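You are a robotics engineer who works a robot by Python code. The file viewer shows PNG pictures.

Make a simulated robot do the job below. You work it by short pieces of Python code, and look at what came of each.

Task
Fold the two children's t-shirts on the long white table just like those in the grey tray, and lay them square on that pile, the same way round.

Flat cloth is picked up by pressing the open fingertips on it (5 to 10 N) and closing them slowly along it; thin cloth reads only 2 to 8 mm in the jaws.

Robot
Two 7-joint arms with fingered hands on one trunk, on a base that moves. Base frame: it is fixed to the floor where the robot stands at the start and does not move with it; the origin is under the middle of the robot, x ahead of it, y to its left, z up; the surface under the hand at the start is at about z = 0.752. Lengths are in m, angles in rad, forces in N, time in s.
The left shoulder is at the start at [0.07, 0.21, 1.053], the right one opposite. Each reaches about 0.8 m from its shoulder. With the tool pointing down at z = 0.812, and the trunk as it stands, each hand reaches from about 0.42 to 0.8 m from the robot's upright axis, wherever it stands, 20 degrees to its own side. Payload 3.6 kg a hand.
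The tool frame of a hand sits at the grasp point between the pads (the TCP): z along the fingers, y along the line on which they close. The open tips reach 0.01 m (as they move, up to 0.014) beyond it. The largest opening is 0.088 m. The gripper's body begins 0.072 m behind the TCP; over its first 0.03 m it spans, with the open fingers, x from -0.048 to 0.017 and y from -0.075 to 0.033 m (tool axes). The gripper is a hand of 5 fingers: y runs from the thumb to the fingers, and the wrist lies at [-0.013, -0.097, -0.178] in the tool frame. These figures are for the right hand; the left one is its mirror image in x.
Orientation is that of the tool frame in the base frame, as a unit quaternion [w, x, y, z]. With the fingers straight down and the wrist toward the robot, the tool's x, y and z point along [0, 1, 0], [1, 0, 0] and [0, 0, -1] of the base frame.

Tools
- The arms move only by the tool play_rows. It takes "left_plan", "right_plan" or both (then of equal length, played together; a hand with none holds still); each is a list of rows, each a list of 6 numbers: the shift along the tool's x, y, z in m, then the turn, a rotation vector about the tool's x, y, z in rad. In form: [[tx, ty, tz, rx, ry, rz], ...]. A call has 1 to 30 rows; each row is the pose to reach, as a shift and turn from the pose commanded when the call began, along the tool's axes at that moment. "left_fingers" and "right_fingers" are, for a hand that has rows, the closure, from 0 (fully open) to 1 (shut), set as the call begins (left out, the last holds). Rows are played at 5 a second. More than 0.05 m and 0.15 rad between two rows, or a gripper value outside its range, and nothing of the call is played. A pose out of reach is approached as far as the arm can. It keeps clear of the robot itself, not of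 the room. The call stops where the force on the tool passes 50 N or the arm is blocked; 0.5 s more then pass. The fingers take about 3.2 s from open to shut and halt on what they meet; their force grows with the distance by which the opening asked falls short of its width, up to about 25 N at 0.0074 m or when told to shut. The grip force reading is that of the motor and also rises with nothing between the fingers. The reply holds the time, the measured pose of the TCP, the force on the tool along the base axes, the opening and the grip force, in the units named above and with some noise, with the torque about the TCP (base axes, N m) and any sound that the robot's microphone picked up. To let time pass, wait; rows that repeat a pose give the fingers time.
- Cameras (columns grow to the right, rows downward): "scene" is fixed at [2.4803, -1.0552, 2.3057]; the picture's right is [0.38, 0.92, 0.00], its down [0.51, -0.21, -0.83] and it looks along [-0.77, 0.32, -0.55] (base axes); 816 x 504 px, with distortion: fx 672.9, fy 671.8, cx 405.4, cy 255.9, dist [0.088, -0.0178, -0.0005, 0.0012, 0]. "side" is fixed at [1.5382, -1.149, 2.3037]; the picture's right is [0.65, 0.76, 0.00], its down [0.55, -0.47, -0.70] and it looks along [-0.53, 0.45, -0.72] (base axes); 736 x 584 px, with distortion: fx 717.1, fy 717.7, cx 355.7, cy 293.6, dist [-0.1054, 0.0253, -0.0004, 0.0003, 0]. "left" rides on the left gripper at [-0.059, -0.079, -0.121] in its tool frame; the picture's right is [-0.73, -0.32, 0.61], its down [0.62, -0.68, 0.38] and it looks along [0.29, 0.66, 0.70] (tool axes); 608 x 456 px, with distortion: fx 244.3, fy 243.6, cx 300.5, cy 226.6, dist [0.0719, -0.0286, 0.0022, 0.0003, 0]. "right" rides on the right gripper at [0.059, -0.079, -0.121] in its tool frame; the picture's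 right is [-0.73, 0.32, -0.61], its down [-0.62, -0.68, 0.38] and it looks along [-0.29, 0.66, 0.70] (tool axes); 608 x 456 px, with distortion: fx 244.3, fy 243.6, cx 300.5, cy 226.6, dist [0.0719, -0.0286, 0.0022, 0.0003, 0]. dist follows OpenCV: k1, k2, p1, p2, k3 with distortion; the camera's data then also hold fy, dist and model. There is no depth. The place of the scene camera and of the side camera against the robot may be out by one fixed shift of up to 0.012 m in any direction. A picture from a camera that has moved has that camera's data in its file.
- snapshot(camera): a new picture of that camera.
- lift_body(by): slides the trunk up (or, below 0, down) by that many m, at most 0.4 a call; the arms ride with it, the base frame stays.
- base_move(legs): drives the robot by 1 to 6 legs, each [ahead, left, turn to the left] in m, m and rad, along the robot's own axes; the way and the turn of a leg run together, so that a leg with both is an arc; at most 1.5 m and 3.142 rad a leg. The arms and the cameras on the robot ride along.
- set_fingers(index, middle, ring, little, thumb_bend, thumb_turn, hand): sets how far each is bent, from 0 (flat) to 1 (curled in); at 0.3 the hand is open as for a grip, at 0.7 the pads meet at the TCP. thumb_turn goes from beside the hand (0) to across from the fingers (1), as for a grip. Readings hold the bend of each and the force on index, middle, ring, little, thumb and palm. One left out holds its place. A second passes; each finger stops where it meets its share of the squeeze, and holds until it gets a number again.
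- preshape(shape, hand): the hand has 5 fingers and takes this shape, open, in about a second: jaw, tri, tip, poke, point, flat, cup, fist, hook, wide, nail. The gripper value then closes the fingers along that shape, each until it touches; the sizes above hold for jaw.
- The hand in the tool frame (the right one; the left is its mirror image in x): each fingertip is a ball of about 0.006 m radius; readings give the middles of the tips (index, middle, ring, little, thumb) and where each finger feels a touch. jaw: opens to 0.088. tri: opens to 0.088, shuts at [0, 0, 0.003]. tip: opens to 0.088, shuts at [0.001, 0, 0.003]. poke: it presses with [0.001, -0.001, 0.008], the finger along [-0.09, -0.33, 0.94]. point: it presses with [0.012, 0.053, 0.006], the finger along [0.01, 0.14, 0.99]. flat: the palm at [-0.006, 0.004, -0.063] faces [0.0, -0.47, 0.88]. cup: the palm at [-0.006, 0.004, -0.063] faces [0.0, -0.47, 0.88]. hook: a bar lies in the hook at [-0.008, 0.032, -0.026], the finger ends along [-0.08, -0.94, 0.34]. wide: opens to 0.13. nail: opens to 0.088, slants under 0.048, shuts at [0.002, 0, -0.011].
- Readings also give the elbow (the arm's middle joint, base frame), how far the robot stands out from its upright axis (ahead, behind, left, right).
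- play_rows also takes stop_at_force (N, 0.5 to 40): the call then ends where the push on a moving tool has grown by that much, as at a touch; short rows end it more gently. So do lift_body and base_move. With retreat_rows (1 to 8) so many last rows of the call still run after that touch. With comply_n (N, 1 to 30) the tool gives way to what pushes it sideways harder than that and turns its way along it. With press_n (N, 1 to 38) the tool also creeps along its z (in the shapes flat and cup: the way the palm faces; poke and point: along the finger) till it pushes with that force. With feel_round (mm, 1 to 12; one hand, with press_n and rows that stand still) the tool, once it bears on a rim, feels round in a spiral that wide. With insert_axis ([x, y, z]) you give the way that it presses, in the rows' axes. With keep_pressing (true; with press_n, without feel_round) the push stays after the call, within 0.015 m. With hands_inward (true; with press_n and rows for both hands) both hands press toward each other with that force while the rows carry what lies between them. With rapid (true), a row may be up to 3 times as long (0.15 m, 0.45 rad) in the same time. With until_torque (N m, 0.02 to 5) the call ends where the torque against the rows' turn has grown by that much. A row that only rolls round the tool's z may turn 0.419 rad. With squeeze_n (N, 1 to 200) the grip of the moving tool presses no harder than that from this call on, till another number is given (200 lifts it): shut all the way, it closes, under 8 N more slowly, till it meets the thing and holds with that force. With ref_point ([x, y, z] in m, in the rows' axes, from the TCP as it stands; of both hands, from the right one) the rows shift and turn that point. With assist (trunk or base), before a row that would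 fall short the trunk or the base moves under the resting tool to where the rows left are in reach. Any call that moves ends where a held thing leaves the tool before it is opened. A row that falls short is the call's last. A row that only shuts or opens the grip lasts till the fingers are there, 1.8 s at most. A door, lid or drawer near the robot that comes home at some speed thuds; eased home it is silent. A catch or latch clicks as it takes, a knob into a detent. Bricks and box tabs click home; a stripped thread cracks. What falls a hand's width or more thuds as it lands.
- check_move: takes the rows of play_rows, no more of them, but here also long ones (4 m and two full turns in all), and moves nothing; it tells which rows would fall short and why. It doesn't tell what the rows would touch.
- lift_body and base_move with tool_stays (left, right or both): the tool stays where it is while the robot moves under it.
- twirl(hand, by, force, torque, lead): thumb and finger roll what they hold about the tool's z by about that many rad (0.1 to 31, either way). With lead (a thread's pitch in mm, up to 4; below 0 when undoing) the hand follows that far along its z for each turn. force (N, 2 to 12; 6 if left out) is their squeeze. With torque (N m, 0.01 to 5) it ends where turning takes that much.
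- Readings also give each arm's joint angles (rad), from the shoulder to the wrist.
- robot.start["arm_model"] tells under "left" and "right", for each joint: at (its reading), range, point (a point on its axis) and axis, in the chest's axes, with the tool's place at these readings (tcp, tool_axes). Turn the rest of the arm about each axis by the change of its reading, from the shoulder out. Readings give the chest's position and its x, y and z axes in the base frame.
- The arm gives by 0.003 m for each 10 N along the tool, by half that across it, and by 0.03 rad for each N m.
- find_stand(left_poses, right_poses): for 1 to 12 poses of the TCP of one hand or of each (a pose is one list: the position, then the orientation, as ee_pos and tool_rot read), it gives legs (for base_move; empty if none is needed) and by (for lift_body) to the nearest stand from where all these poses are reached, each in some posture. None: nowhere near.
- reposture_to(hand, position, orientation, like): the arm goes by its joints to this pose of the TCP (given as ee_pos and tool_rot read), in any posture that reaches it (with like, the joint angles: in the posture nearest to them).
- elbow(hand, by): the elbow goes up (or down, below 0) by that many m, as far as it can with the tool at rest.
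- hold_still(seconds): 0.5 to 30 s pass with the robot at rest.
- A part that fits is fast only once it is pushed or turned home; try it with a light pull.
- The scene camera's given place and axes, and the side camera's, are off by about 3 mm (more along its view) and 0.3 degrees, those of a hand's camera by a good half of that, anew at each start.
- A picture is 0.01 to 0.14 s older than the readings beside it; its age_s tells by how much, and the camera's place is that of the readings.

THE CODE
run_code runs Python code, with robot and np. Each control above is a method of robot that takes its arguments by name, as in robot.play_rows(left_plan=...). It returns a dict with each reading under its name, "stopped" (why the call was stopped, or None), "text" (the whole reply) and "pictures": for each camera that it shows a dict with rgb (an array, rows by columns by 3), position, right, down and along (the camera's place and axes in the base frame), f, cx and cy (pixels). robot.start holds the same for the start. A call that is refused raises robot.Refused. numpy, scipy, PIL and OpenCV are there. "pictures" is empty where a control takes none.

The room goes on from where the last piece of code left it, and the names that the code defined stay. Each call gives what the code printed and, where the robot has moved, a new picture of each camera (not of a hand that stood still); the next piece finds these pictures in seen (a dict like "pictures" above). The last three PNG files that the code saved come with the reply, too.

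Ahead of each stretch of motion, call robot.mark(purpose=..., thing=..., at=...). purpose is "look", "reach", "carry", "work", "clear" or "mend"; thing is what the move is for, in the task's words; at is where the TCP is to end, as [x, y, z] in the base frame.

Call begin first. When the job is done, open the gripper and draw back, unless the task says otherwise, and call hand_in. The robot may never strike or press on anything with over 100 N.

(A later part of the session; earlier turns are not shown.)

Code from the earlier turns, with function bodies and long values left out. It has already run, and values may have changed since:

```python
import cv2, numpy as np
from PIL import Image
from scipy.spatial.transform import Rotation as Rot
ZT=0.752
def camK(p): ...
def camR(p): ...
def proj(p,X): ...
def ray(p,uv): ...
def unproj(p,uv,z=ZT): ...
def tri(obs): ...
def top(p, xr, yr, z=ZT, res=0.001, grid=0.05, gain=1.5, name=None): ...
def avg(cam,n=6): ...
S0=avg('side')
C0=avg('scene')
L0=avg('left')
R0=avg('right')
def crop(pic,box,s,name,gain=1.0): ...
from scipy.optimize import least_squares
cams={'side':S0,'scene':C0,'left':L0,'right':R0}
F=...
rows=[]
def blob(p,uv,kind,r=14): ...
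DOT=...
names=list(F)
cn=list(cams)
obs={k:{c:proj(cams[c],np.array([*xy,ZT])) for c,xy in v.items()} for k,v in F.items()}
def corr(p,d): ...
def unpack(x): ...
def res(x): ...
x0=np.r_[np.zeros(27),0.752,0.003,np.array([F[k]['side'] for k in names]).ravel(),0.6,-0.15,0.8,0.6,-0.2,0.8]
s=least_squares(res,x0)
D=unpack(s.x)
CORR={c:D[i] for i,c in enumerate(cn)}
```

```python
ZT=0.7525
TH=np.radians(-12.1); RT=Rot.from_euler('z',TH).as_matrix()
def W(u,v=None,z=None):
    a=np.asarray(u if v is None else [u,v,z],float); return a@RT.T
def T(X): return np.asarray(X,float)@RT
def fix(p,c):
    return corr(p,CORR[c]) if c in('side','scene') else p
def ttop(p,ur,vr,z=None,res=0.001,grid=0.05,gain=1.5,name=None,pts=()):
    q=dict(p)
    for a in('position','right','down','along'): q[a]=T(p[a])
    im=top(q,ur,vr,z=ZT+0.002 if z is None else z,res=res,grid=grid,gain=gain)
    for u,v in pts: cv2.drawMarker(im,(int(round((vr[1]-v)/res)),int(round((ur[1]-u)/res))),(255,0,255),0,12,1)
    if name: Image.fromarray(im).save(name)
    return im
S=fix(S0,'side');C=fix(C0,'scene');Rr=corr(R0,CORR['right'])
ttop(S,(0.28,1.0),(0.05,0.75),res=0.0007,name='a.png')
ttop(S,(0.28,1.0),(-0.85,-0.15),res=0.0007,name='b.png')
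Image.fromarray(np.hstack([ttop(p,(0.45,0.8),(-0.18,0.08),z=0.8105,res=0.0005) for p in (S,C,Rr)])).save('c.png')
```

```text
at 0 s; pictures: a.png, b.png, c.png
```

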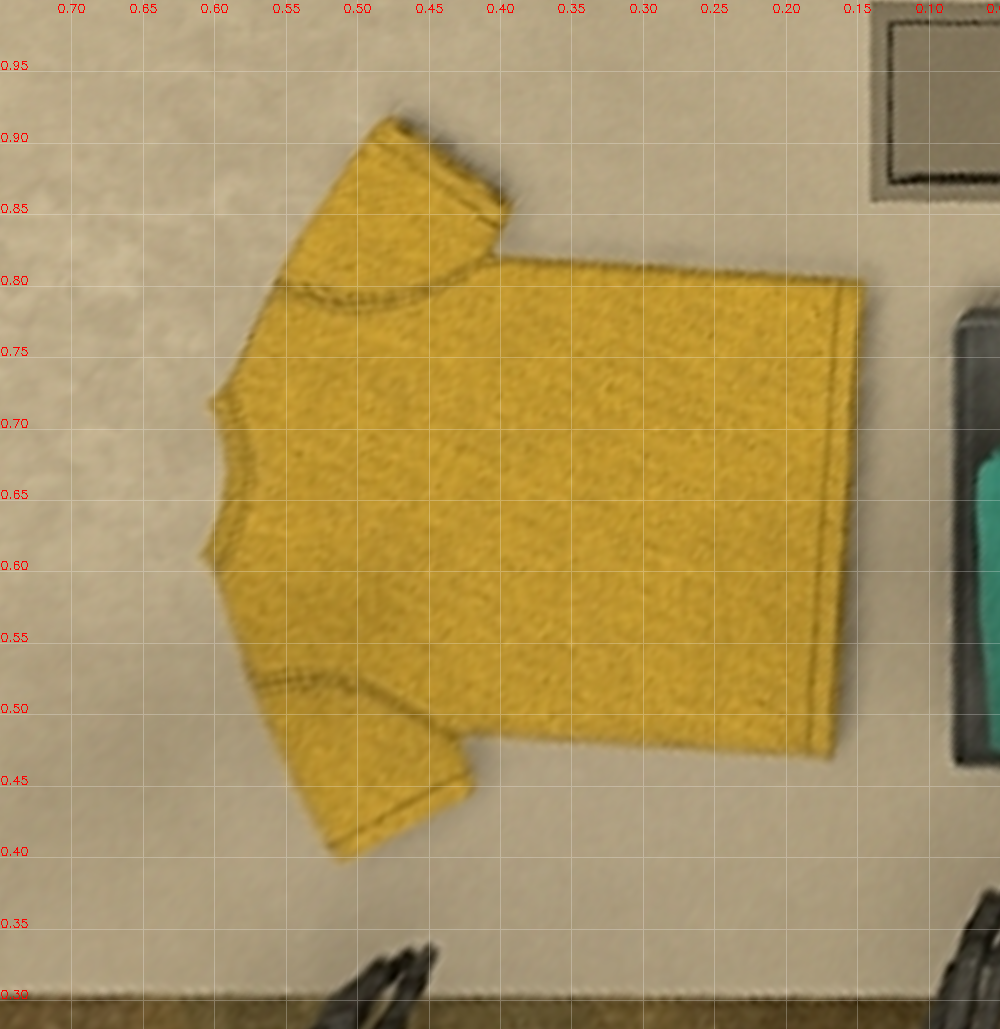

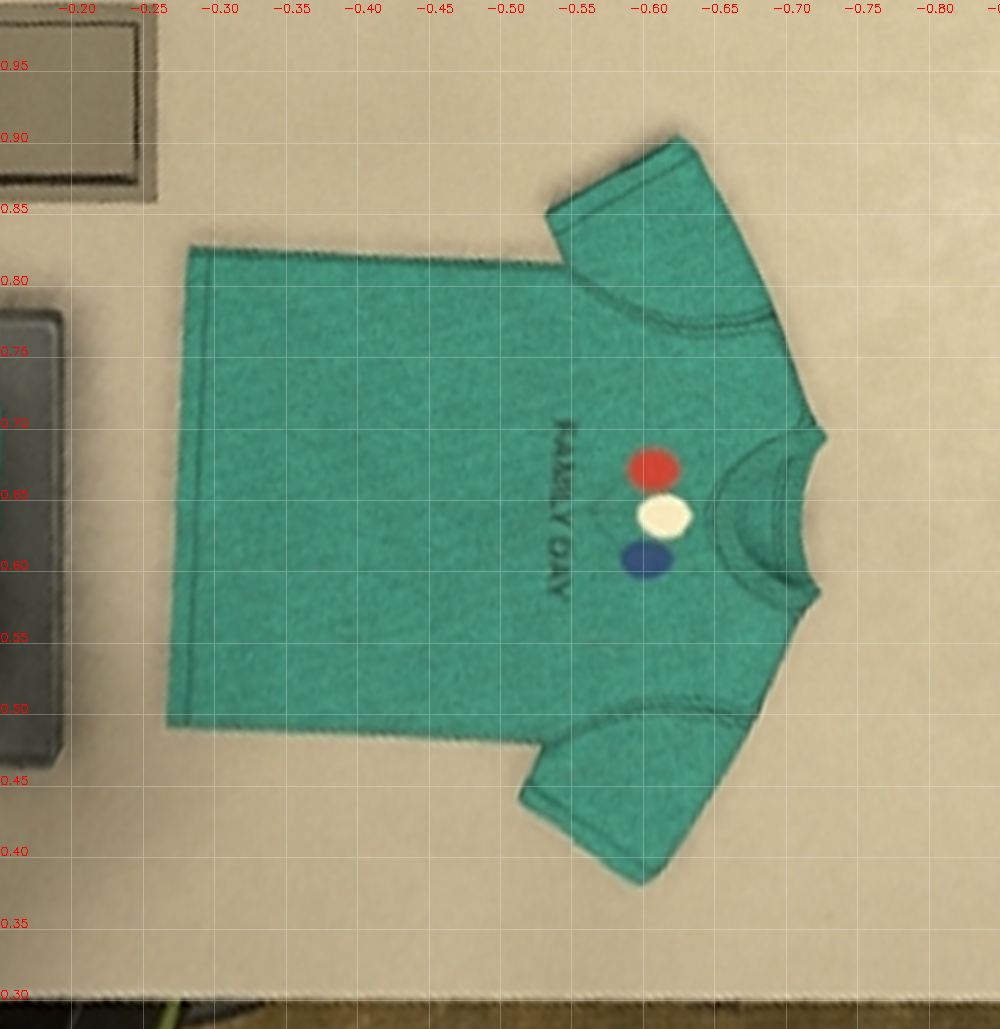

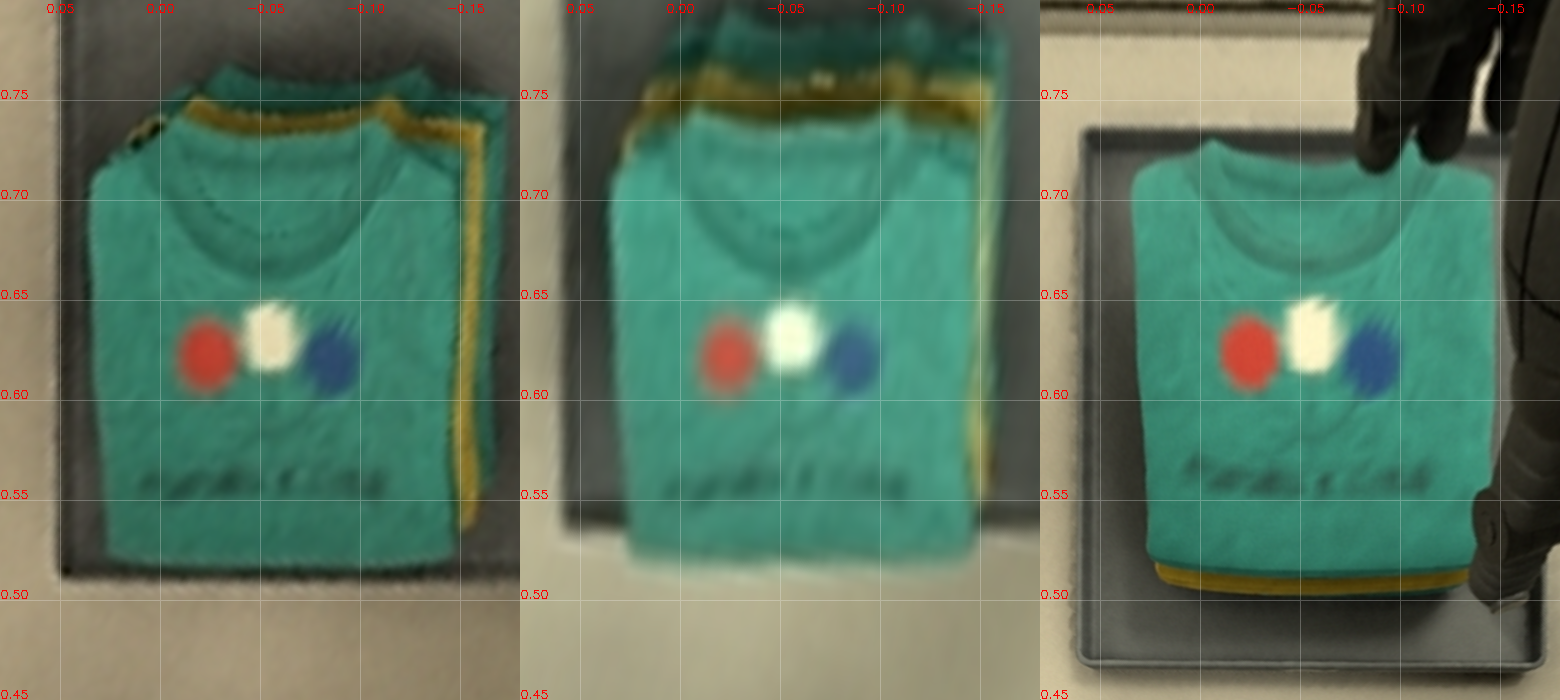

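```python
crop(L0,(380,0,608,290),4.5,'a.png',1.8)
crop(R0,(0,60,260,200),5,'b.png',1.8)
crop(S0,(150,330,370,510),6,'c.png',1.6)
AM=robot.start['arm_model']
def _rot(a,t):
    K=np.array([[0,-a[2],a[1]],[a[2],0,-a[0]],[-a[1],a[0],0]]); return np.eye(3)+np.sin(t)*K+(1-np.cos(t))*K@K
ARM={h:dict(at=np.array(m['at']),rg=np.array(m['range']),pt=np.array(m['point']),ax=np.array(m['axis'])/np.linalg.norm(m['axis'],axis=1,keepdims=True),tcp=np.array(m['tcp']),R=np.array(m['tool_axes']).T) for h,m in AM.items()}
def fk(h,q):
    m=ARM[h];R=np.eye(3);t=np.zeros(3);pts=[];axs=[]
    for i in range(7):
        pts.append(R@m['pt'][i]+t);axs.append(R@m['ax'][i])
        Ri=_rot(m['ax'][i],q[i]-m['at'][i]); t=t+R@(m['pt'][i]-Ri@m['pt'][i]); R=R@Ri
    return R@m['tcp']+t,R@m['R'],np.array(pts),np.array(axs)
def ik(h,p,R,q0,it=40,marg=0.04):
    q=np.array(q0,float);rg=ARM[h]['rg'];lo=rg[:,0]+marg;hi=rg[:,1]-marg
    for k in range(it):
        x,Rx,pts,axs=fk(h,q); e=np.r_[p-x,0.2*Rot.from_matrix(R@Rx.T).as_rotvec()]
        if np.linalg.norm(e)<3e-4: break
        J=np.vstack([np.cross(axs,x-pts).T,0.2*axs.T])
        w=np.ones(7)
        for _ in range(3):
            Jw=J*w; dq=w*(Jw.T@np.linalg.solve(Jw@Jw.T+1e-4*np.eye(6),e))
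            b=((q<=lo+1e-6)&(dq<0))|((q>=hi-1e-6)&(dq>0))
            if not b.any(): break
            w[b]=0
        dq*=min(1,0.4/max(1e-9,abs(dq).max())); q=np.clip(q+dq,lo,hi)
    return q,np.linalg.norm(e),pts
for h in ARM:
    pt=ARM[h]['pt']; print(h,np.linalg.norm(pt[3]-pt[1]),np.linalg.norm(pt[5]-pt[3]),np.linalg.norm(ARM[h]['tcp']-pt[5]))
# chest corners and table legs
print(tri([(S,(180+433/3.5,30+405/3.5)),(C,(100+569/2,60+190/2))]))
print(tri([(S,(180+663/3.5,30+293/3.5)),(C,(100+684/2,60+171/2))]))
for uv in [(100+251/2,60+718/2),(100+937/2,60+627/2),(100+1000/2,60+620/2),(100+657/2,60+850/2),(100+1050/2,60+822/2)]: print(np.round(T(unproj(C,[uv],0.0)),3))
for uv in [(100+165/2,60+424/2),(100+1003/2,60+343/2),(100+122/2,60+695/2)]: print(np.round(T(unproj(C,[uv],ZT)),3))
for uv in [(100+186/2,60+400/2),(100+180/2,60+430/2),(100+150/2,60+365/2)]: print('seat',np.round(T(unproj(C,[uv],0.47)),3))
```

```text
left 0.3081759400083011 0.2926943798572156 0.2028652261970986
right 0.30819699868752776 0.29268503549037145 0.20290475598171667
(array([ 0.14263221, -0.13525779,  1.13569297]), [array([-0.2,  0.4]), array([ 0.2, -0.3])])
(array([0.11916881, 0.13485172, 1.1212865 ]), [array([-0.1,  0.3]), array([ 0.2, -0.2])])
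[[ 0.393 -0.877  0.   ]]
[[0.399 0.757 0.   ]]
[[0.402 0.918 0.   ]]
[[ 0.91  -0.057  0.   ]]
[[0.983 0.759 0.   ]]
[[ 0.301 -0.945  0.752]]
[[0.311 0.836 0.752]]
[[ 1.043 -0.948  0.752]]
seat [[-0.222 -0.985  0.47 ]]
seat [[-0.094 -0.99   0.47 ]]
seat [[-0.4   -1.083  0.47 ]]
at 0 s; pictures: a.png, b.png, c.png
```

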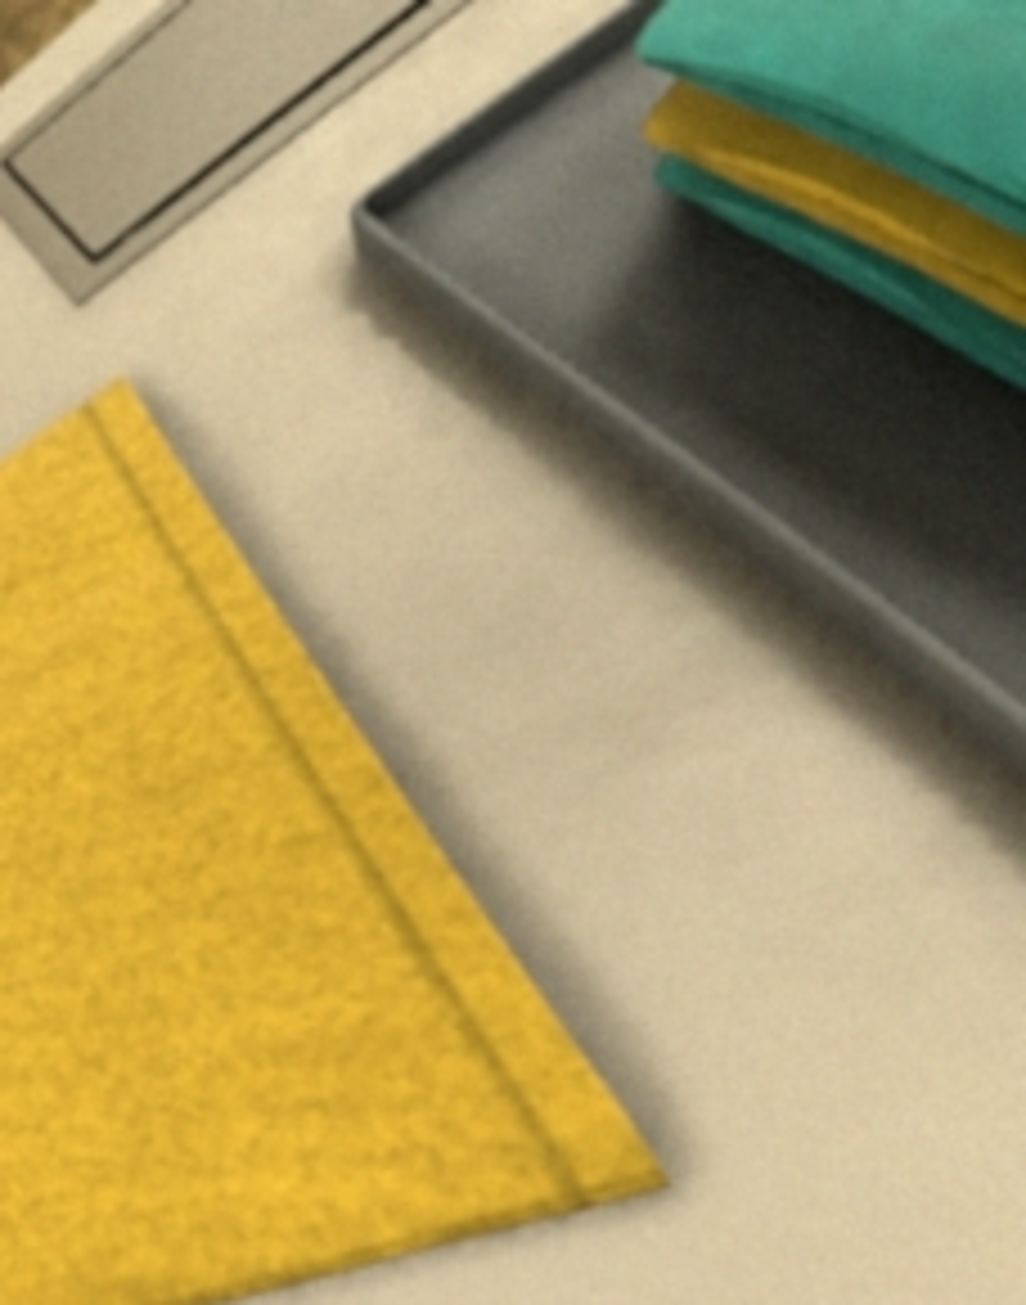

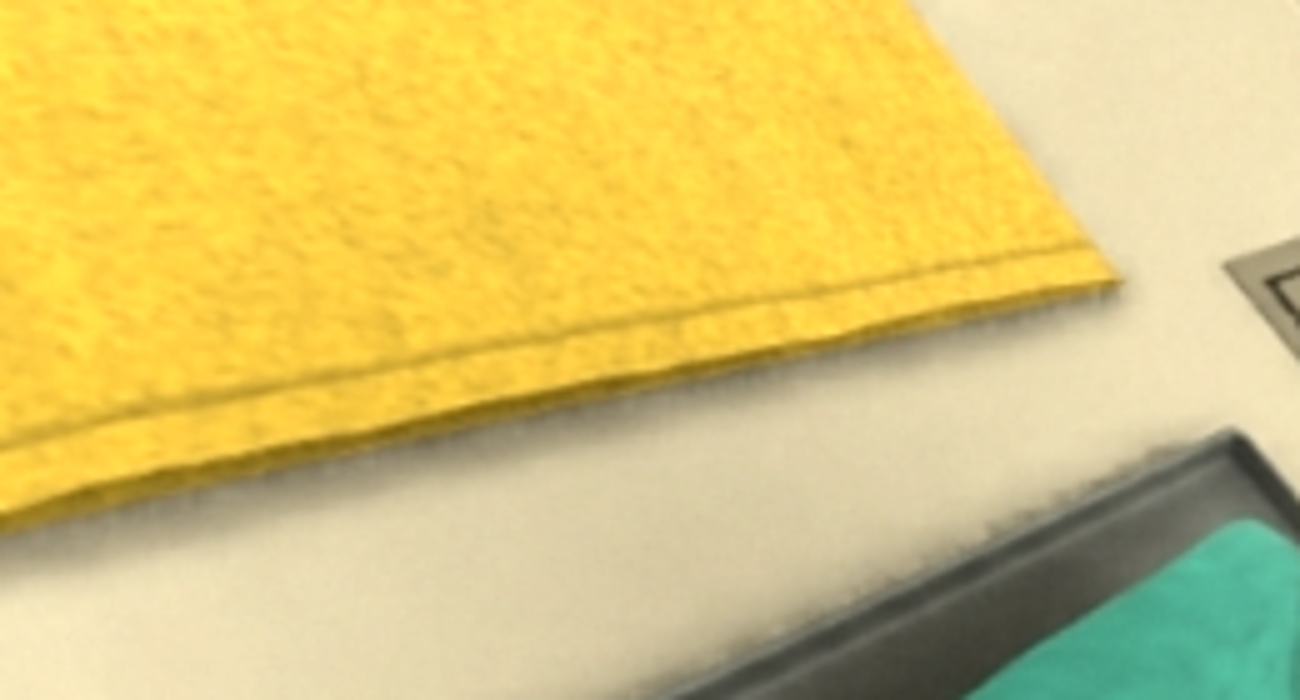

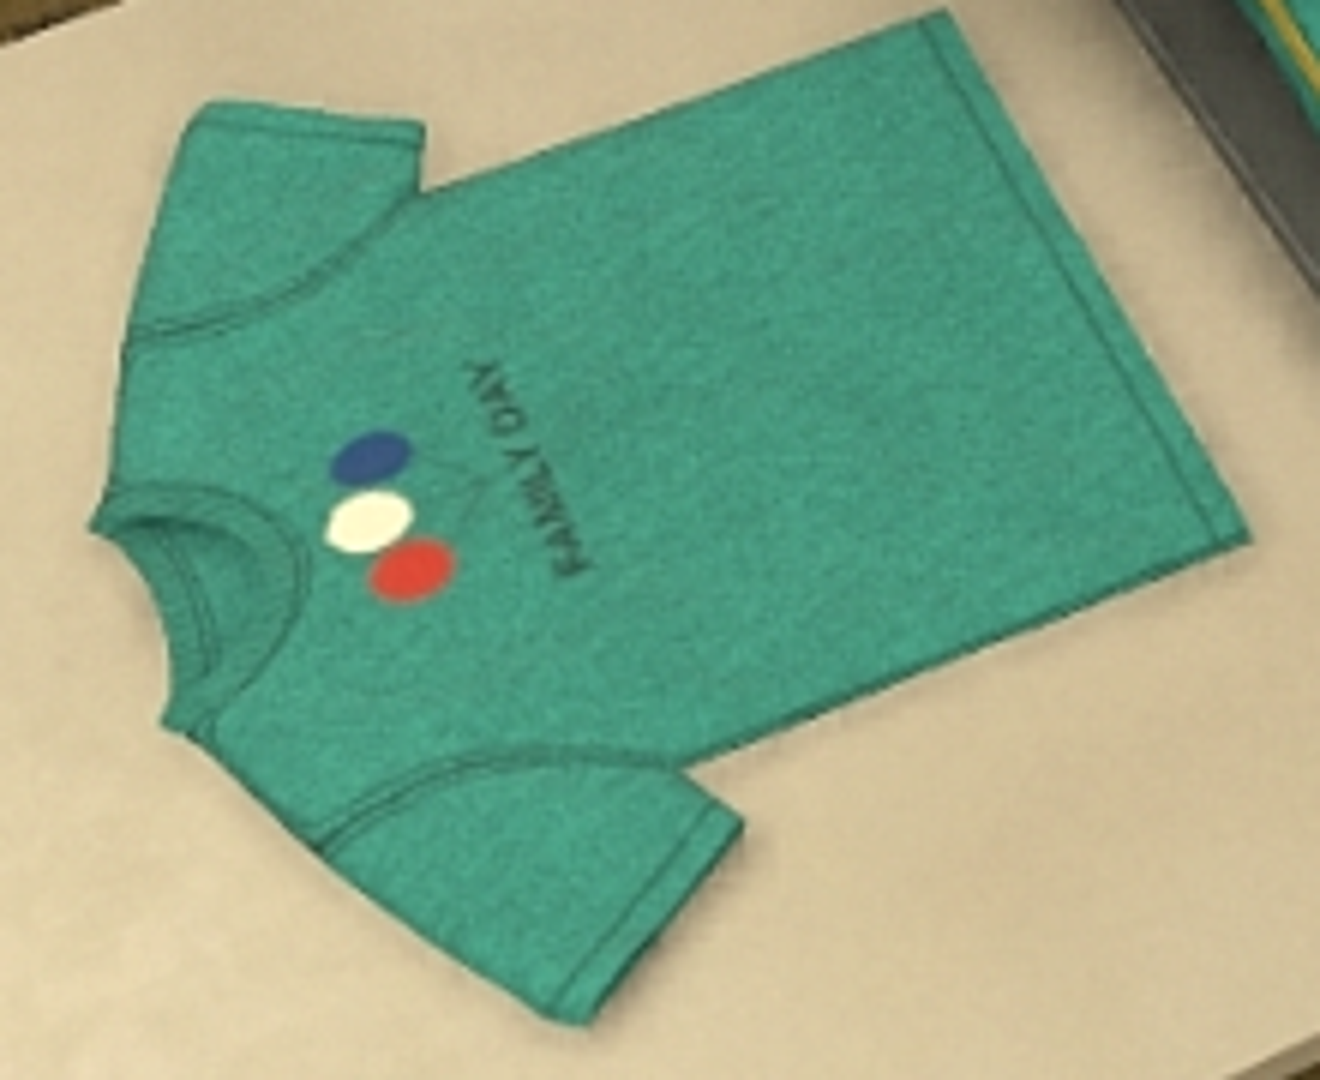

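```python
R0m=np.array([[0,1,0],[1,0,0],[0,0,-1.]]).T
def ori(yaw,pitch=0,roll=0):
    # degrees; yaw about the vertical, pitch: fingers lean toward where the hand faces, roll about tool y
    return Rot.from_euler('z',yaw,degrees=True).as_matrix()@R0m@Rot.from_euler('x',-pitch,degrees=True).as_matrix()@Rot.from_euler('y',roll,degrees=True).as_matrix()
def sweep(h,p,zc,kind,sgn,yaw=0):
    q=ARM[h]['at']; pp=np.array(p)-[0,0,zc]
    x=fk(h,q)[0]
    for t in np.linspace(0,1,8): q,e,_=ik(h,x+(pp-x)*t,ori(yaw*t),q)
    if e>2e-3: return None
    last=0
    for a in range(5,185,5):
        q,e,_=ik(h,pp,ori(sgn*a) if kind=='yaw' else ori(yaw,sgn*a),q)
        if e>2e-3: break
        last=a
    return sgn*last
for zc in (1.05,1.15,1.25,1.32):
    print('chest',zc)
    for x in (0.3,0.4,0.5,0.6,0.7):
        print(x,[(y,sweep('right',(x,y,0.76),zc,'yaw',-1),sweep('right',(x,y,0.76),zc,'yaw',1),sweep('right',(x,y,0.78),zc,'p',-1)) for y in (0.1,0,-0.15,-0.3)])
```

```text
chest 1.05
0.3 [(0.1, -5, 180, -85), (0, -25, 15, -90), (-0.15, None, None, None), (-0.3, None, None, None)]
0.4 [(0.1, -35, 180, -65), (0, -80, 180, -75), (-0.15, -65, 180, -75), (-0.3, -40, 160, -65)]
0.5 [(0.1, -40, 140, -50), (0, -85, 150, -55), (-0.15, -100, 150, -60), (-0.3, -95, 130, -55)]
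0.6 [(0.1, -35, 90, -20), (0, -65, 110, -35), (-0.15, -85, 110, -45), (-0.3, -95, 90, -40)]
0.7 [(0.1, None, None, None), (0, -25, 45, -5), (-0.15, -60, 55, -15), (-0.3, -70, 40, -15)]
chest 1.15
0.3 [(0.1, None, None, None), (0, -15, 180, -90), (-0.15, None, None, None), (-0.3, -30, 180, -85)]
0.4 [(0.1, -30, 180, -65), (0, -60, 180, -75), (-0.15, -55, 180, -75), (-0.3, -85, 180, -70)]
0.5 [(0.1, -40, 130, -45), (0, -80, 150, -55), (-0.15, -115, 160, -60), (-0.3, -130, 135, -60)]
0.6 [(0.1, -25, 75, -15), (0, -60, 90, -30), (-0.15, -90, 100, -40), (-0.3, -105, 80, -35)]
0.7 [(0.1, None, None, None), (0, None, None, 0), (-0.15, -40, 35, -10), (-0.3, -50, 20, -5)]
chest 1.25
0.3 [(0.1, 0, 180, -75), (0, None, None, None), (-0.15, -70, 180, -90), (-0.3, -40, 180, -85)]
0.4 [(0.1, -30, 155, -55), (0, -70, 180, -70), (-0.15, -65, 180, -75), (-0.3, -90, 180, -70)]
0.5 [(0.1, -35, 100, -30), (0, -75, 120, -45), (-0.15, -120, 135, -55), (-0.3, -140, 115, -50)]
0.6 [(0.1, None, None, None), (0, -35, 60, -15), (-0.15, -70, 70, -30), (-0.3, -85, 50, -25)]
0.7 [(0.1, None, None, None), (0, None, None, None), (-0.15, None, None, None), (-0.3, None, None, None)]
chest 1.32
0.3 [(0.1, -15, 180, -65), (0, -10, 180, -75), (-0.15, -85, 180, -85), (-0.3, -65, 60, -80)]
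0.4 [(0.1, -40, 125, -45), (0, -90, 155, -55), (-0.15, -80, 180, -65), (-0.3, -110, 180, -65)]
0.5 [(0.1, -10, 70, -15), (0, -55, 90, -35), (-0.15, -100, 100, -45), (-0.3, -115, 75, -40)]
0.6 [(0.1, None, None, None), (0, None, None, 0), (-0.15, -40, 35, -15), (-0.3, -50, 20, -15)]
0.7 [(0.1, None, None, None), (0, None, None, None), (-0.15, None, None, None), (-0.3, None, None, None)]
at 0 s; pictures: none, as the robot has not moved
```

```python
from scipy.spatial.transform import Slerp
from scipy.interpolate import PchipInterpolator, CubicSpline
ST=robot.start
def q2R(q): return Rot.from_quat([q[1],q[2],q[3],q[0]]).as_matrix()
def R2q(R): x,y,z,w=Rot.from_matrix(R).as_quat(); return [w,x,y,z]
def cur(h): return T(ST[h+'_ee_pos']),RT.T@q2R(ST[h+'_tool_rot'])
def base():
    x,y,a=ST['robot x, y, heading']; p=T([x,y,0]); return p[0],p[1],a-TH
def ypr(R):
    M=R@R0m.T; z,y,x=Rot.from_matrix(M).as_euler('ZYX',degrees=True); return np.round([z,-y,x],1)
def show(tips=False):
    print('t',ST['time'],'stopped',ST['stopped'],'base',np.round(base(),3),'chest z',ST['chest position'][2])
    for h in('left','right'):
        p,R=cur(h); print(' ',h,np.round(p,4),ypr(R),'F',ST[h+'_force'],'open',ST[h+'_opening'],'grip',ST[h+'_finger_force'],ST[h+'_finger forces'],'q',ST[h+'_joint angles'])
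        if tips: print('    tips',ST[h+'_fingertips'])
def upd(r,tips=False):
    global ST; ST=r; show(tips); return r
def rows_of(h,poses,ref=None):
    p0,R0=ref or cur(h)
    return [list(map(float,np.r_[R0.T@(np.asarray(p)-p0),Rot.from_matrix(R0.T@R).as_rotvec()])) for p,R in poses]
def path(keys,n,ease=True,ts=None):
    # smooth path through key poses, n rows
    P=np.array([k[0] for k in keys],float); Rs=Rot.from_matrix([k[1] for k in keys])
    if ts is None:
        d=np.linalg.norm(np.diff(P,axis=0),axis=1)+0.15*(Rs[1:]*Rs[:-1].inv()).magnitude()+1e-4
        ts=np.r_[0,np.cumsum(d)]/d.sum()
    s=np.arange(1,n+1)/n
    if ease: s=s-0.7*np.sin(2*np.pi*s)/(2*np.pi)
    s=np.clip(s,0,1); f=PchipInterpolator(ts,P); g=Slerp(ts,Rs)
    return [(f(t),g(t).as_matrix()) for t in s]
def steps(h,poses):
    a=[cur(h)]+list(poses)
    return max(np.linalg.norm(b[0]-c[0]) for b,c in zip(a,a[1:])),max(Rot.from_matrix(b[1].T@c[1]).magnitude() for b,c in zip(a,a[1:]))
def plans(L,R):
    k={}
    if L is not None: k['left_plan']=rows_of('left',L)
    if R is not None: k['right_plan']=rows_of('right',R)
    return k
def check(L=None,R=None):
    for h,X in(('left',L),('right',R)):
        if X is not None: print(h,'max step',np.round(steps(h,X),3))
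    t=robot.check_move(**plans(L,R))['text']; print(t[:t.find('time:')] if 'time:' in t else t)
def play(L=None,R=None,lf=None,rf=None,tips=False,**kw):
    k=plans(L,R)
    if lf is not None: k['left_fingers']=lf
    if rf is not None: k['right_fingers']=rf
    r=robot.play_rows(**k,**kw); upd(r,tips)
    extra=[l for l in r['text'].split('\n') if not l.startswith(('left_','right_','time','trunk','robot x','stands','chest'))]
    if extra: print(extra)
    return r
def drive(u,v,a=0,**kw):
    u0,v0,a0=base(); da=a-a0; d=Rot.from_euler('z',-(a0+da/2)).apply([u-u0,v-v0,0])[:2]
    if abs(da)>1e-3: d=d*(da/2)/np.sin(da/2)
    return upd(robot.base_move(legs=[[float(d[0]),float(d[1]),float(da)]],**kw))
def mark(purpose,thing,p): robot.mark(purpose=purpose,thing=thing,at=[float(x) for x in W(p)])
def snap(c,n=3): return fix(avg(c,n),c)
mark('reach','yellow t-shirt',[0.567,0.518,0.947])
r=drive(0.06,0.33,0)
```

```text
t 2.6 stopped None base [0.062 0.33  0.   ] chest z 1.0529
  left [0.5691 0.5196 0.9468] [ 0.1 -0.2 -0.1] F [-0.1, -0.1, -0.3] open 0.0878 grip 0.0 [0.1, 0.1, 0.0, 0.0, 0.1, 0.1] q [2.114, 0.951, -1.96, 2.108, 1.262, -1.203, 1.23]
  right [0.5477 0.1495 0.9699] [ 0.1 -0.2 -0. ] F [-0.3, -0.1, 0.4] open 0.0878 grip 0.2 [0.0, 0.0, 0.1, 0.0, 0.0, 0.1] q [2.286, 0.935, -2.063, 2.169, 1.351, -1.19, 1.265]
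at 3 s; pictures: scene, right, left, side
```

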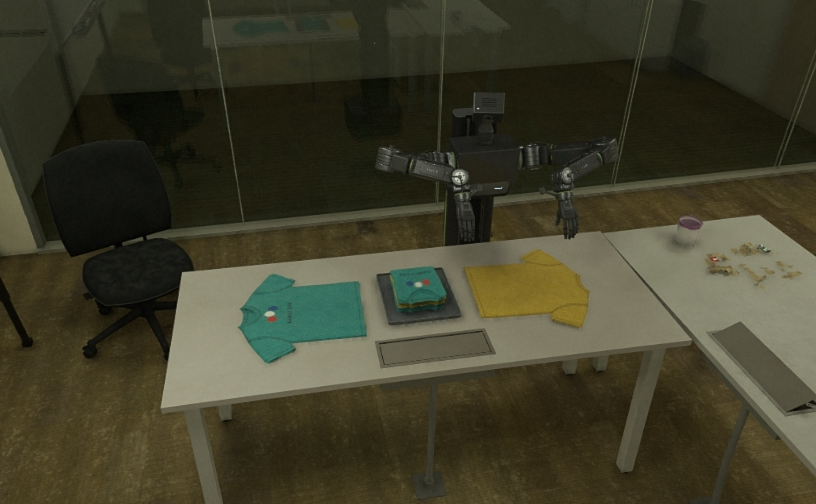

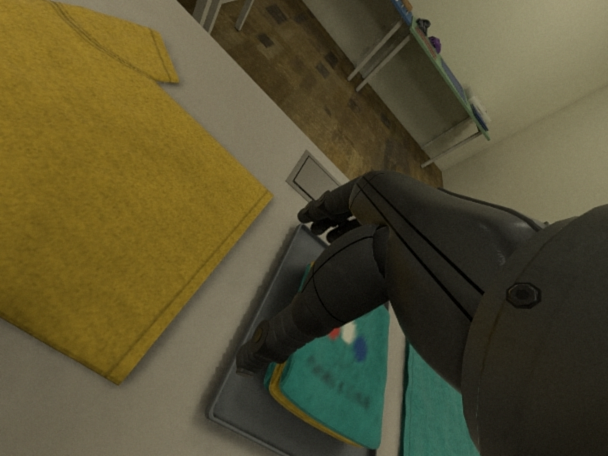

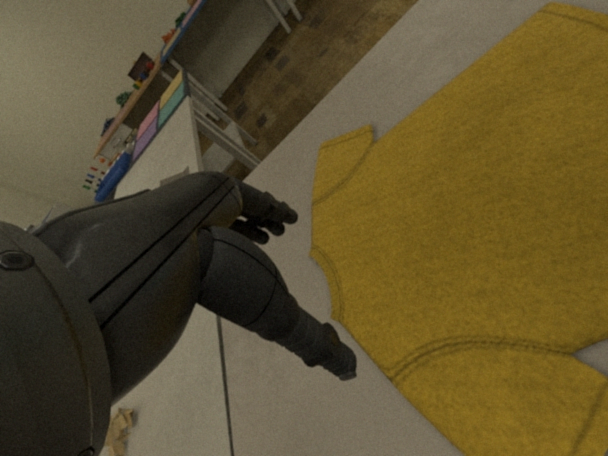

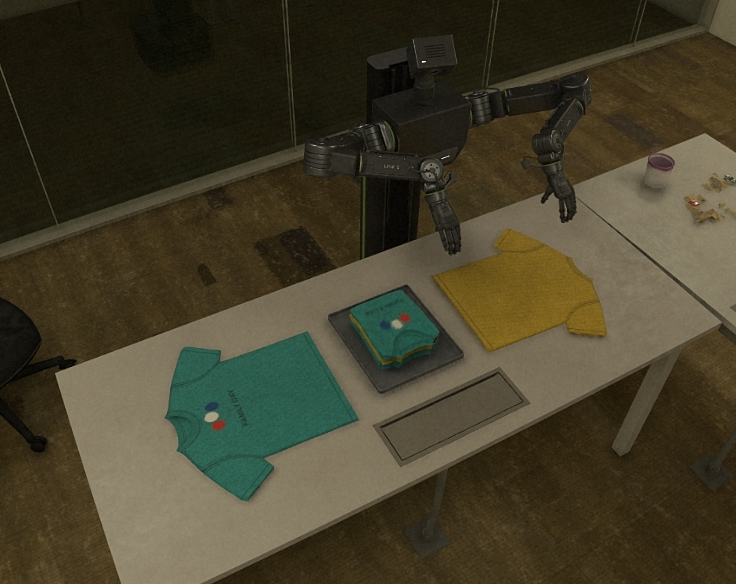

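```python
YAW=-3.4
nY=np.array([np.cos(np.radians(YAW)),np.sin(np.radians(YAW)),0]); aY=np.array([-nY[1],nY[0],0]); OY=np.array([0.636,0.1565,0])
def Y(lat,ln,z): return OY+lat*nY+ln*aY+[0,0,z]
def Yinv(u,v): d=np.array([u,v,0])-OY; return np.round([d@nY,d@aY],4)
print(Yinv(0.469,0.168),Yinv(0.803,0.145),Yinv(0.403,0.495),Yinv(0.397,0.51),Yinv(0.918,0.478),Yinv(0.612,0.608),Yinv(0.717,0.604))
hz=ZT+0.035
gL=(Y(-0.236,0.352,hz),ori(YAW)); gR=(Y(-0.1515,0.024,hz),ori(YAW))
AL=path([cur('left'),(gL[0]+[0.025,0.005,0.06],gL[1]),gL],9); AR=path([cur('right'),(gR[0]+[0.01,-0.005,0.07],gR[1]),gR],9)
def arc(p0,p1,hgt,yaw,pitch0,pitch1,n,yaw1=None):
    out=[];p0=np.array(p0);p1=np.array(p1);yaw1=yaw if yaw1 is None else yaw1
    for i in range(1,n+1):
        s=i/n; s=s-0.5*np.sin(2*np.pi*s)/(2*np.pi); th=np.pi*s; k=(1-np.cos(th))/2; k=0.65*k+0.35*s
        p=p0+(p1-p0)*k+[0,0,hgt*np.sin(th)]
        m=np.clip((s-0.15)/0.8,0,1); m=m*m*(3-2*m)
        out.append((p,ori(yaw+(yaw1-yaw)*m,pitch0+(pitch1-pitch0)*m)))
    return out
FL=arc(Y(-0.222,0.352,ZT+0.01),Y(0.045,0.352,ZT+0.02),0.10,YAW,0,-35,16)
FR=arc(Y(-0.137,0.024,ZT+0.01),Y(-0.042,0.024,ZT+0.02),0.035,YAW,0,-35,16)
check(AL+FL,AR+FR)
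a=ttop(seen['left'],(0.38,0.95),(0.1,0.65),res=0.0008); b=ttop(seen['right'],(0.38,0.95),(0.1,0.65),res=0.0008)
Image.fromarray(np.hstack([a,b])).save('a.png')
```

```text
[-0.1674  0.0016] [ 0.1674 -0.0016] [-0.2527  0.3241] [-0.2595  0.3387] [0.2624 0.3377] [-0.0507  0.4493] [0.0543 0.4515]
left max step [0.041 0.106]
right max step [0.036 0.106]
left hand would fall short: row 5, 6, 7, 8, 9, 10, 11, 12 (row 5: joint 4 at its end (1 is at the shoulder); short by 0.011 m and 0.0 rad; another posture of the arm reaches the last pose; with assist the robot looks for a place from which the rows are in reach)
left fingertips at the last pose, as now bent (base frame): [[0.828, 0.331, 0.744], [0.831, 0.345, 0.743], [0.837, 0.358, 0.745], [0.848, 0.368, 0.759], [0.751, 0.358, 0.801]]
right fingertips at the last pose, as now bent (base frame): [[0.658, 0.048, 0.743], [0.655, 0.035, 0.742], [0.653, 0.021, 0.744], [0.656, 0.006, 0.759], [0.579, 0.065, 0.801]]
at 3 s; pictures: scene, side, a.png
```

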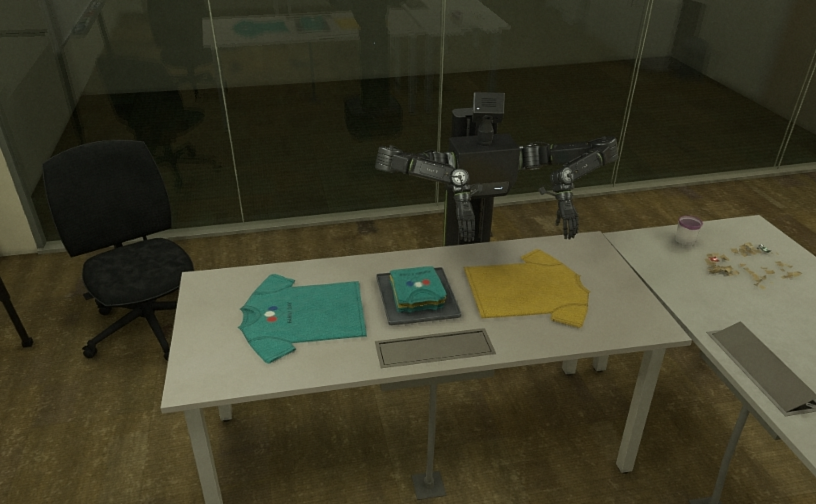

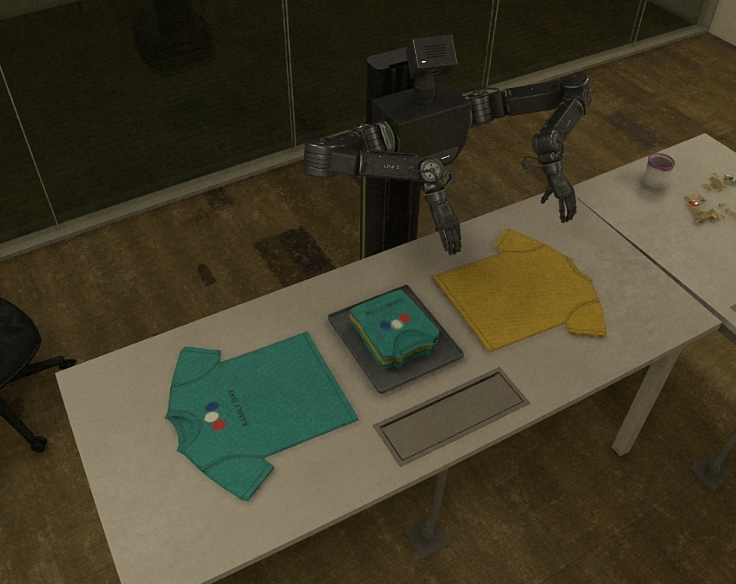

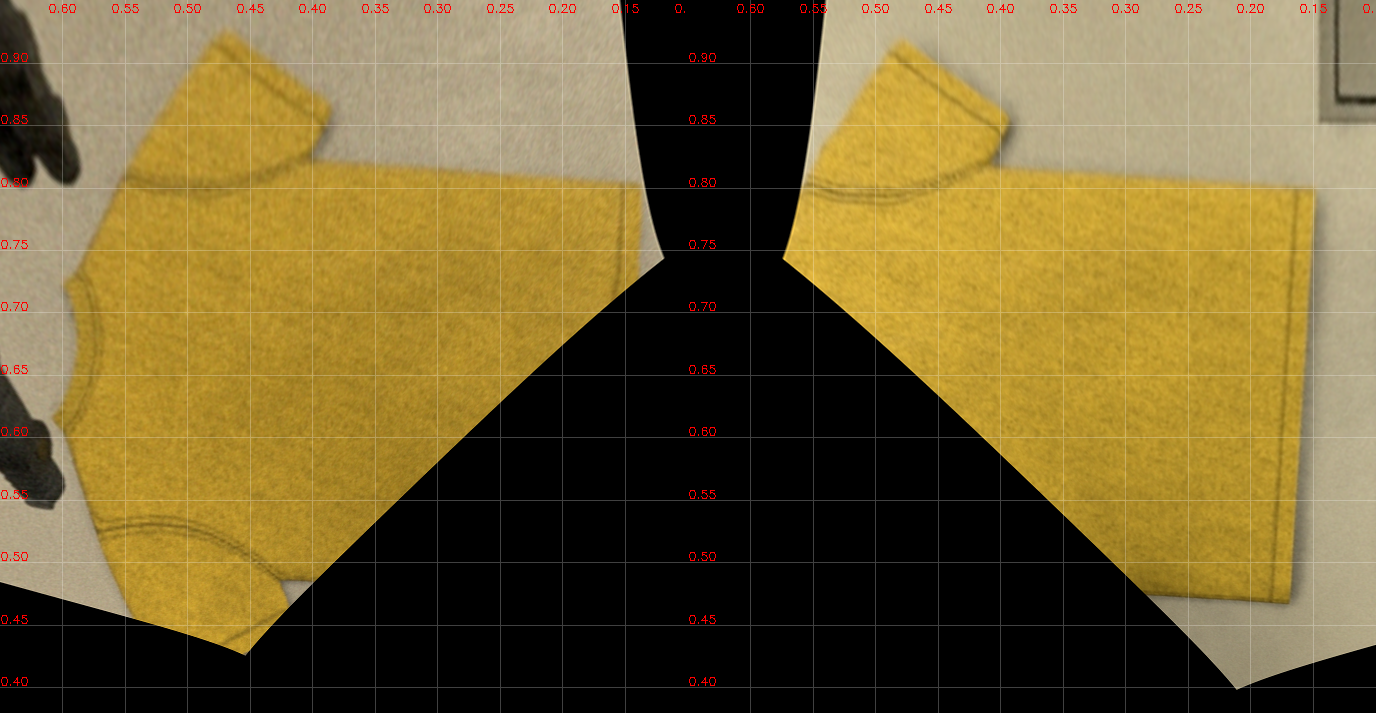

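```python
def sim(h,poses,b=None,zc=None,q=None):
    b=b or base(); zc=zc or ST['chest position'][2]; q=np.array(ST[h+'_joint angles'] if q is None else q)
    Rb=Rot.from_euler('z',b[2]).as_matrix(); Q=[];E=[]
    for p,R in poses:
        q,e,pts=ik(h,Rb.T@(np.array(p)-[b[0],b[1],zc]),Rb.T@R,q); Q.append(q);E.append(e)
    return np.array(Q),np.array(E)
gL=(Y(-0.237,0.325,hz),ori(YAW))
AL=path([cur('left'),(gL[0]+[0.04,0.005,0.06],gL[1]),gL],9)
FL=arc(Y(-0.222,0.325,ZT+0.01),Y(0.045,0.325,ZT+0.02),0.10,YAW,0,-35,16)
for zc in(1.053,1.08,1.11,1.14,1.17):
    Q,E=sim('left',AL+FL,zc=zc); print(zc,np.round(Q[:,3],2),np.round(E.max(),4))
```

```text
1.053 [2.12 2.18 2.27 2.38 2.47 2.47 2.47 2.47 2.47 2.47 2.47 2.47 2.47 2.43
 2.32 2.14 1.92 1.67 1.4  1.15 0.92 0.72 0.56 0.42 0.19] 0.0308
1.08 [2.14 2.19 2.28 2.38 2.47 2.47 2.47 2.47 2.47 2.47 2.47 2.47 2.46 2.41
 2.3  2.14 1.92 1.67 1.4  1.14 0.9  0.69 0.5  0.24 0.27] 0.0215
1.11 [2.15 2.2  2.28 2.37 2.45 2.47 2.47 2.47 2.47 2.42 2.43 2.43 2.42 2.38
 2.28 2.12 1.91 1.66 1.39 1.12 0.86 0.63 0.35 0.28 0.43] 0.0121
1.14 [2.14 2.19 2.27 2.35 2.42 2.45 2.45 2.44 2.43 2.34 2.36 2.37 2.36 2.33
 2.25 2.1  1.89 1.64 1.36 1.08 0.81 0.52 0.13 0.1  0.1 ] 0.024
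1.17 [2.13 2.18 2.24 2.32 2.37 2.39 2.38 2.36 2.36 2.27 2.28 2.3  2.3  2.28
 2.2  2.06 1.86 1.61 1.33 1.03 0.73 0.28 0.48 0.48 0.48] 0.0296
at 3 s; pictures: none, as the robot has not moved
```

```python
for yw in(-3.4,-20,-35):
  for zc in(1.09,1.11,1.13):
    for pe in (-25,-35):
      gL=(Y(-0.237,0.325,ZT+0.02),ori(yw))
      AL=path([cur('left'),(gL[0]+[0.05,0.005,0.07],gL[1]),gL],9)
      FL=arc(Y(-0.222,0.325,ZT+0.01),Y(0.045,0.325,ZT+0.02),0.10,yw,0,pe,16)
      Q,E=sim('left',AL+FL,zc=zc); print(yw,zc,pe,np.round([Q[:,3].max(),Q[:,3].min(),E.max()],3))
```

```text
-3.4 1.09 -25 [2.473 0.803 0.01 ]
-3.4 1.09 -35 [2.473 0.194 0.01 ]
-3.4 1.11 -25 [2.473 0.753 0.   ]
-3.4 1.11 -35 [2.473 0.282 0.012]
-3.4 1.13 -25 [2.433 0.689 0.   ]
-3.4 1.13 -35 [2.433 0.194 0.018]
-20 1.09 -25 [2.473 0.757 0.004]
-20 1.09 -35 [2.473 0.249 0.012]
-20 1.11 -25 [2.45  0.703 0.   ]
-20 1.11 -35 [2.45  0.194 0.016]
-20 1.13 -25 [2.409 0.632 0.   ]
-20 1.13 -35 [2.409 0.1   0.024]
-35 1.09 -25 [2.444 0.704 0.   ]
-35 1.09 -35 [2.444 0.278 0.012]
-35 1.11 -25 [2.402 0.644 0.   ]
-35 1.11 -35 [2.402 0.194 0.017]
-35 1.13 -25 [2.359 0.564 0.   ]
-35 1.13 -35 [2.359 0.096 0.025]
at 3 s; pictures: none, as the robot has not moved
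```

```python
gL=(Y(-0.238,0.327,hz),ori(-15)); gR=(Y(-0.1515,0.024,hz),ori(YAW))
mark('reach','yellow t-shirt',gL[0])
upd(robot.lift_body(by=0.075))
AL=path([cur('left'),(gL[0]+[0.065,0.008,0.085],gL[1]),gL],11); AR=path([cur('right'),(gR[0]+[0.02,-0.008,0.09],gR[1]),gR],11)
FL=arc(Y(-0.222,0.323,ZT+0.01),Y(0.045,0.323,ZT+0.02),0.10,-15,0,-25,16,yaw1=0)
FR=arc(Y(-0.137,0.024,ZT+0.01),Y(-0.042,0.024,ZT+0.02),0.035,YAW,0,-40,16)
t=robot.check_move(**plans(AL+FL,AR+FR))['text']; print(t[:600])
if 'would fall short' not in t:
    play(AL,AR,0.54,0.54,tips=True)
```

```text
t 4.3 stopped None base [ 0.062  0.33  -0.002] chest z 1.1282
  left [0.5694 0.5191 1.0218] [ 0.1 -0.2 -0.1] F [-0.1, -0.5, -0.4] open 0.0878 grip 0.0 [0.0, 0.1, 0.1, 0.0, 0.0, 0.0] q [2.114, 0.949, -1.963, 2.108, 1.26, -1.201, 1.232]
  right [0.548  0.1488 1.0442] [ 0.1 -0.2 -0. ] F [0.2, -0.2, 0.9] open 0.0878 grip 0.0 [0.0, 0.0, 0.0, 0.0, 0.1, 0.0] q [2.285, 0.935, -2.063, 2.169, 1.349, -1.189, 1.267]
every row is in reach
left fingertips at the last pose, as now bent (base frame): [[0.825, 0.305, 0.751], [0.828, 0.319, 0.75], [0.833, 0.332, 0.753], [0.84, 0.344, 0.768], [0.739, 0.329, 0.794]]
right fingertips at the last pose, as now bent (base frame): [[0.655, 0.05, 0.741], [0.652, 0.036, 0.739], [0.65, 0.022, 0.742], [0.655, 0.007, 0.755], [0.582, 0.065, 0.805]]
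t 7.4 stopped None base [ 0.062  0.33  -0.002] chest z 1.1273
  left [0.4174 0.4975 0.7879] [-14.9  -0.1   0.1] F [0.5, 0.1, 0.3] open 0.0407 grip 0.0 [0.0, 0.0, 0.0, 0.1, 0.1, 0.0] q [1.435, 1.07, -2.182, 2.473, 0.222, -1.114, 1.581]
    tips [[-0.0056, 0.0262, 0.0025], [0.0098, 0.0262, 0.0032], [0.0231, 0.0271, 0.0], [0.036, 0.0285, -0.0105], [0.0003, -0.0272, 0.0016]]
  right [0.4853 0.1899 0.7886] [-3.3 -0.2  0.1] F [-0.6, 0.1, 0.6] open 0.0407 grip 0.0 [0.1, 0.0, 0.1, 0.0, 0.0, 0.0] q [1.646, 0.714, -2.288, 2.265, 0.463, -1.223, 2.012]
    tips [[0.0054, 0.026, 0.0028], [-0.0084, 0.0263, 0.0032], [-0.0232, 0.0271, 0.0001], [-0.0357, 0.0275, -0.0102], [-0.0007, -0.0273, 0.0022]]
["left joints allow a turn about the tool's z of: [0.873, -0.349]", "right joints allow a turn about the tool's z of: [1.222, -1.047]"]
at 7 s; pictures: scene, right, left, side
```

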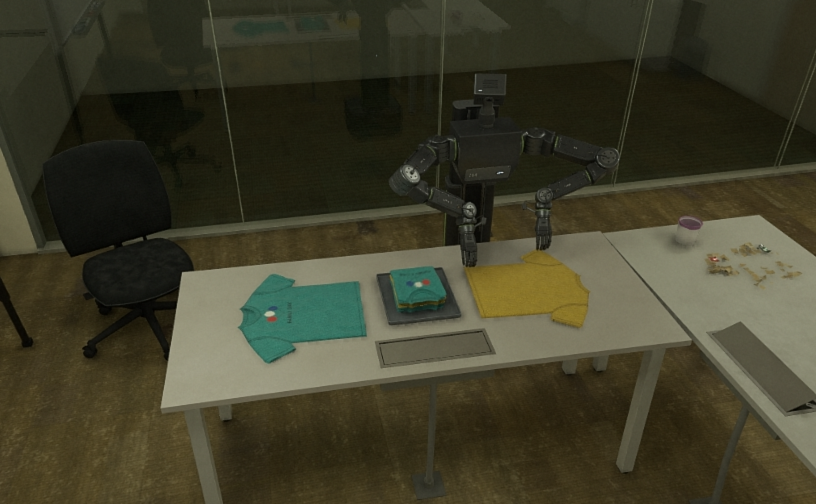

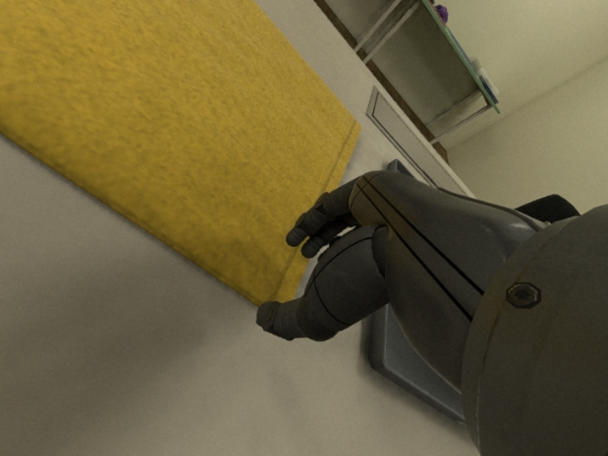

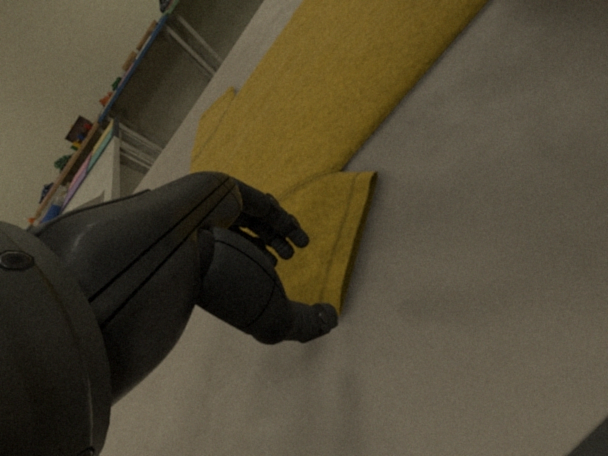

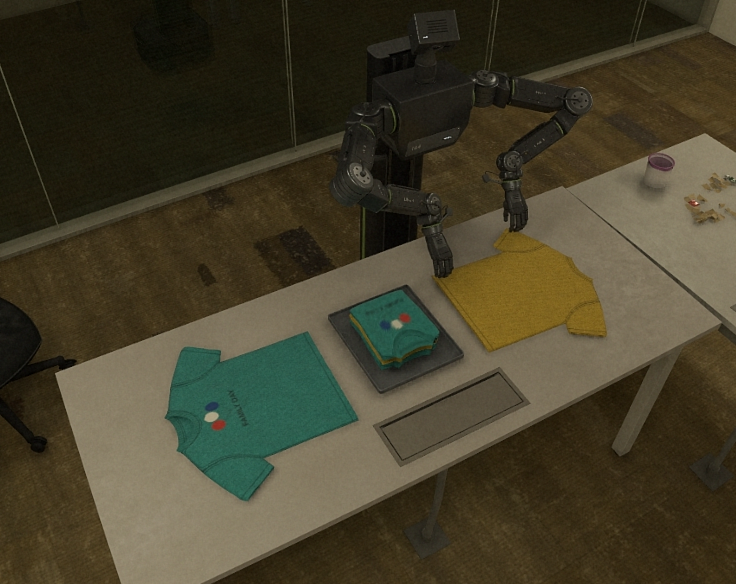

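```python
def tipsT(h):
    p,R=cur(h); return p+np.array(ST[h+'_fingertips'])@R.T
def handmaps(name='a.png',z=None,r=0.09,hs=('left','right')):
    ims=[]
    for h in hs:
        p,_=cur(h); ims.append(ttop(avg(h,3),(p[0]-r,p[0]+r),(p[1]-r,p[1]+r),z=z,res=r/350,grid=0.02,gain=1.8,pts=[t[:2] for t in tipsT(h)])[:700,:700])
    Image.fromarray(np.hstack(ims)).save(name)
handmaps()
```

```text
at 7 s; pictures: a.png
```

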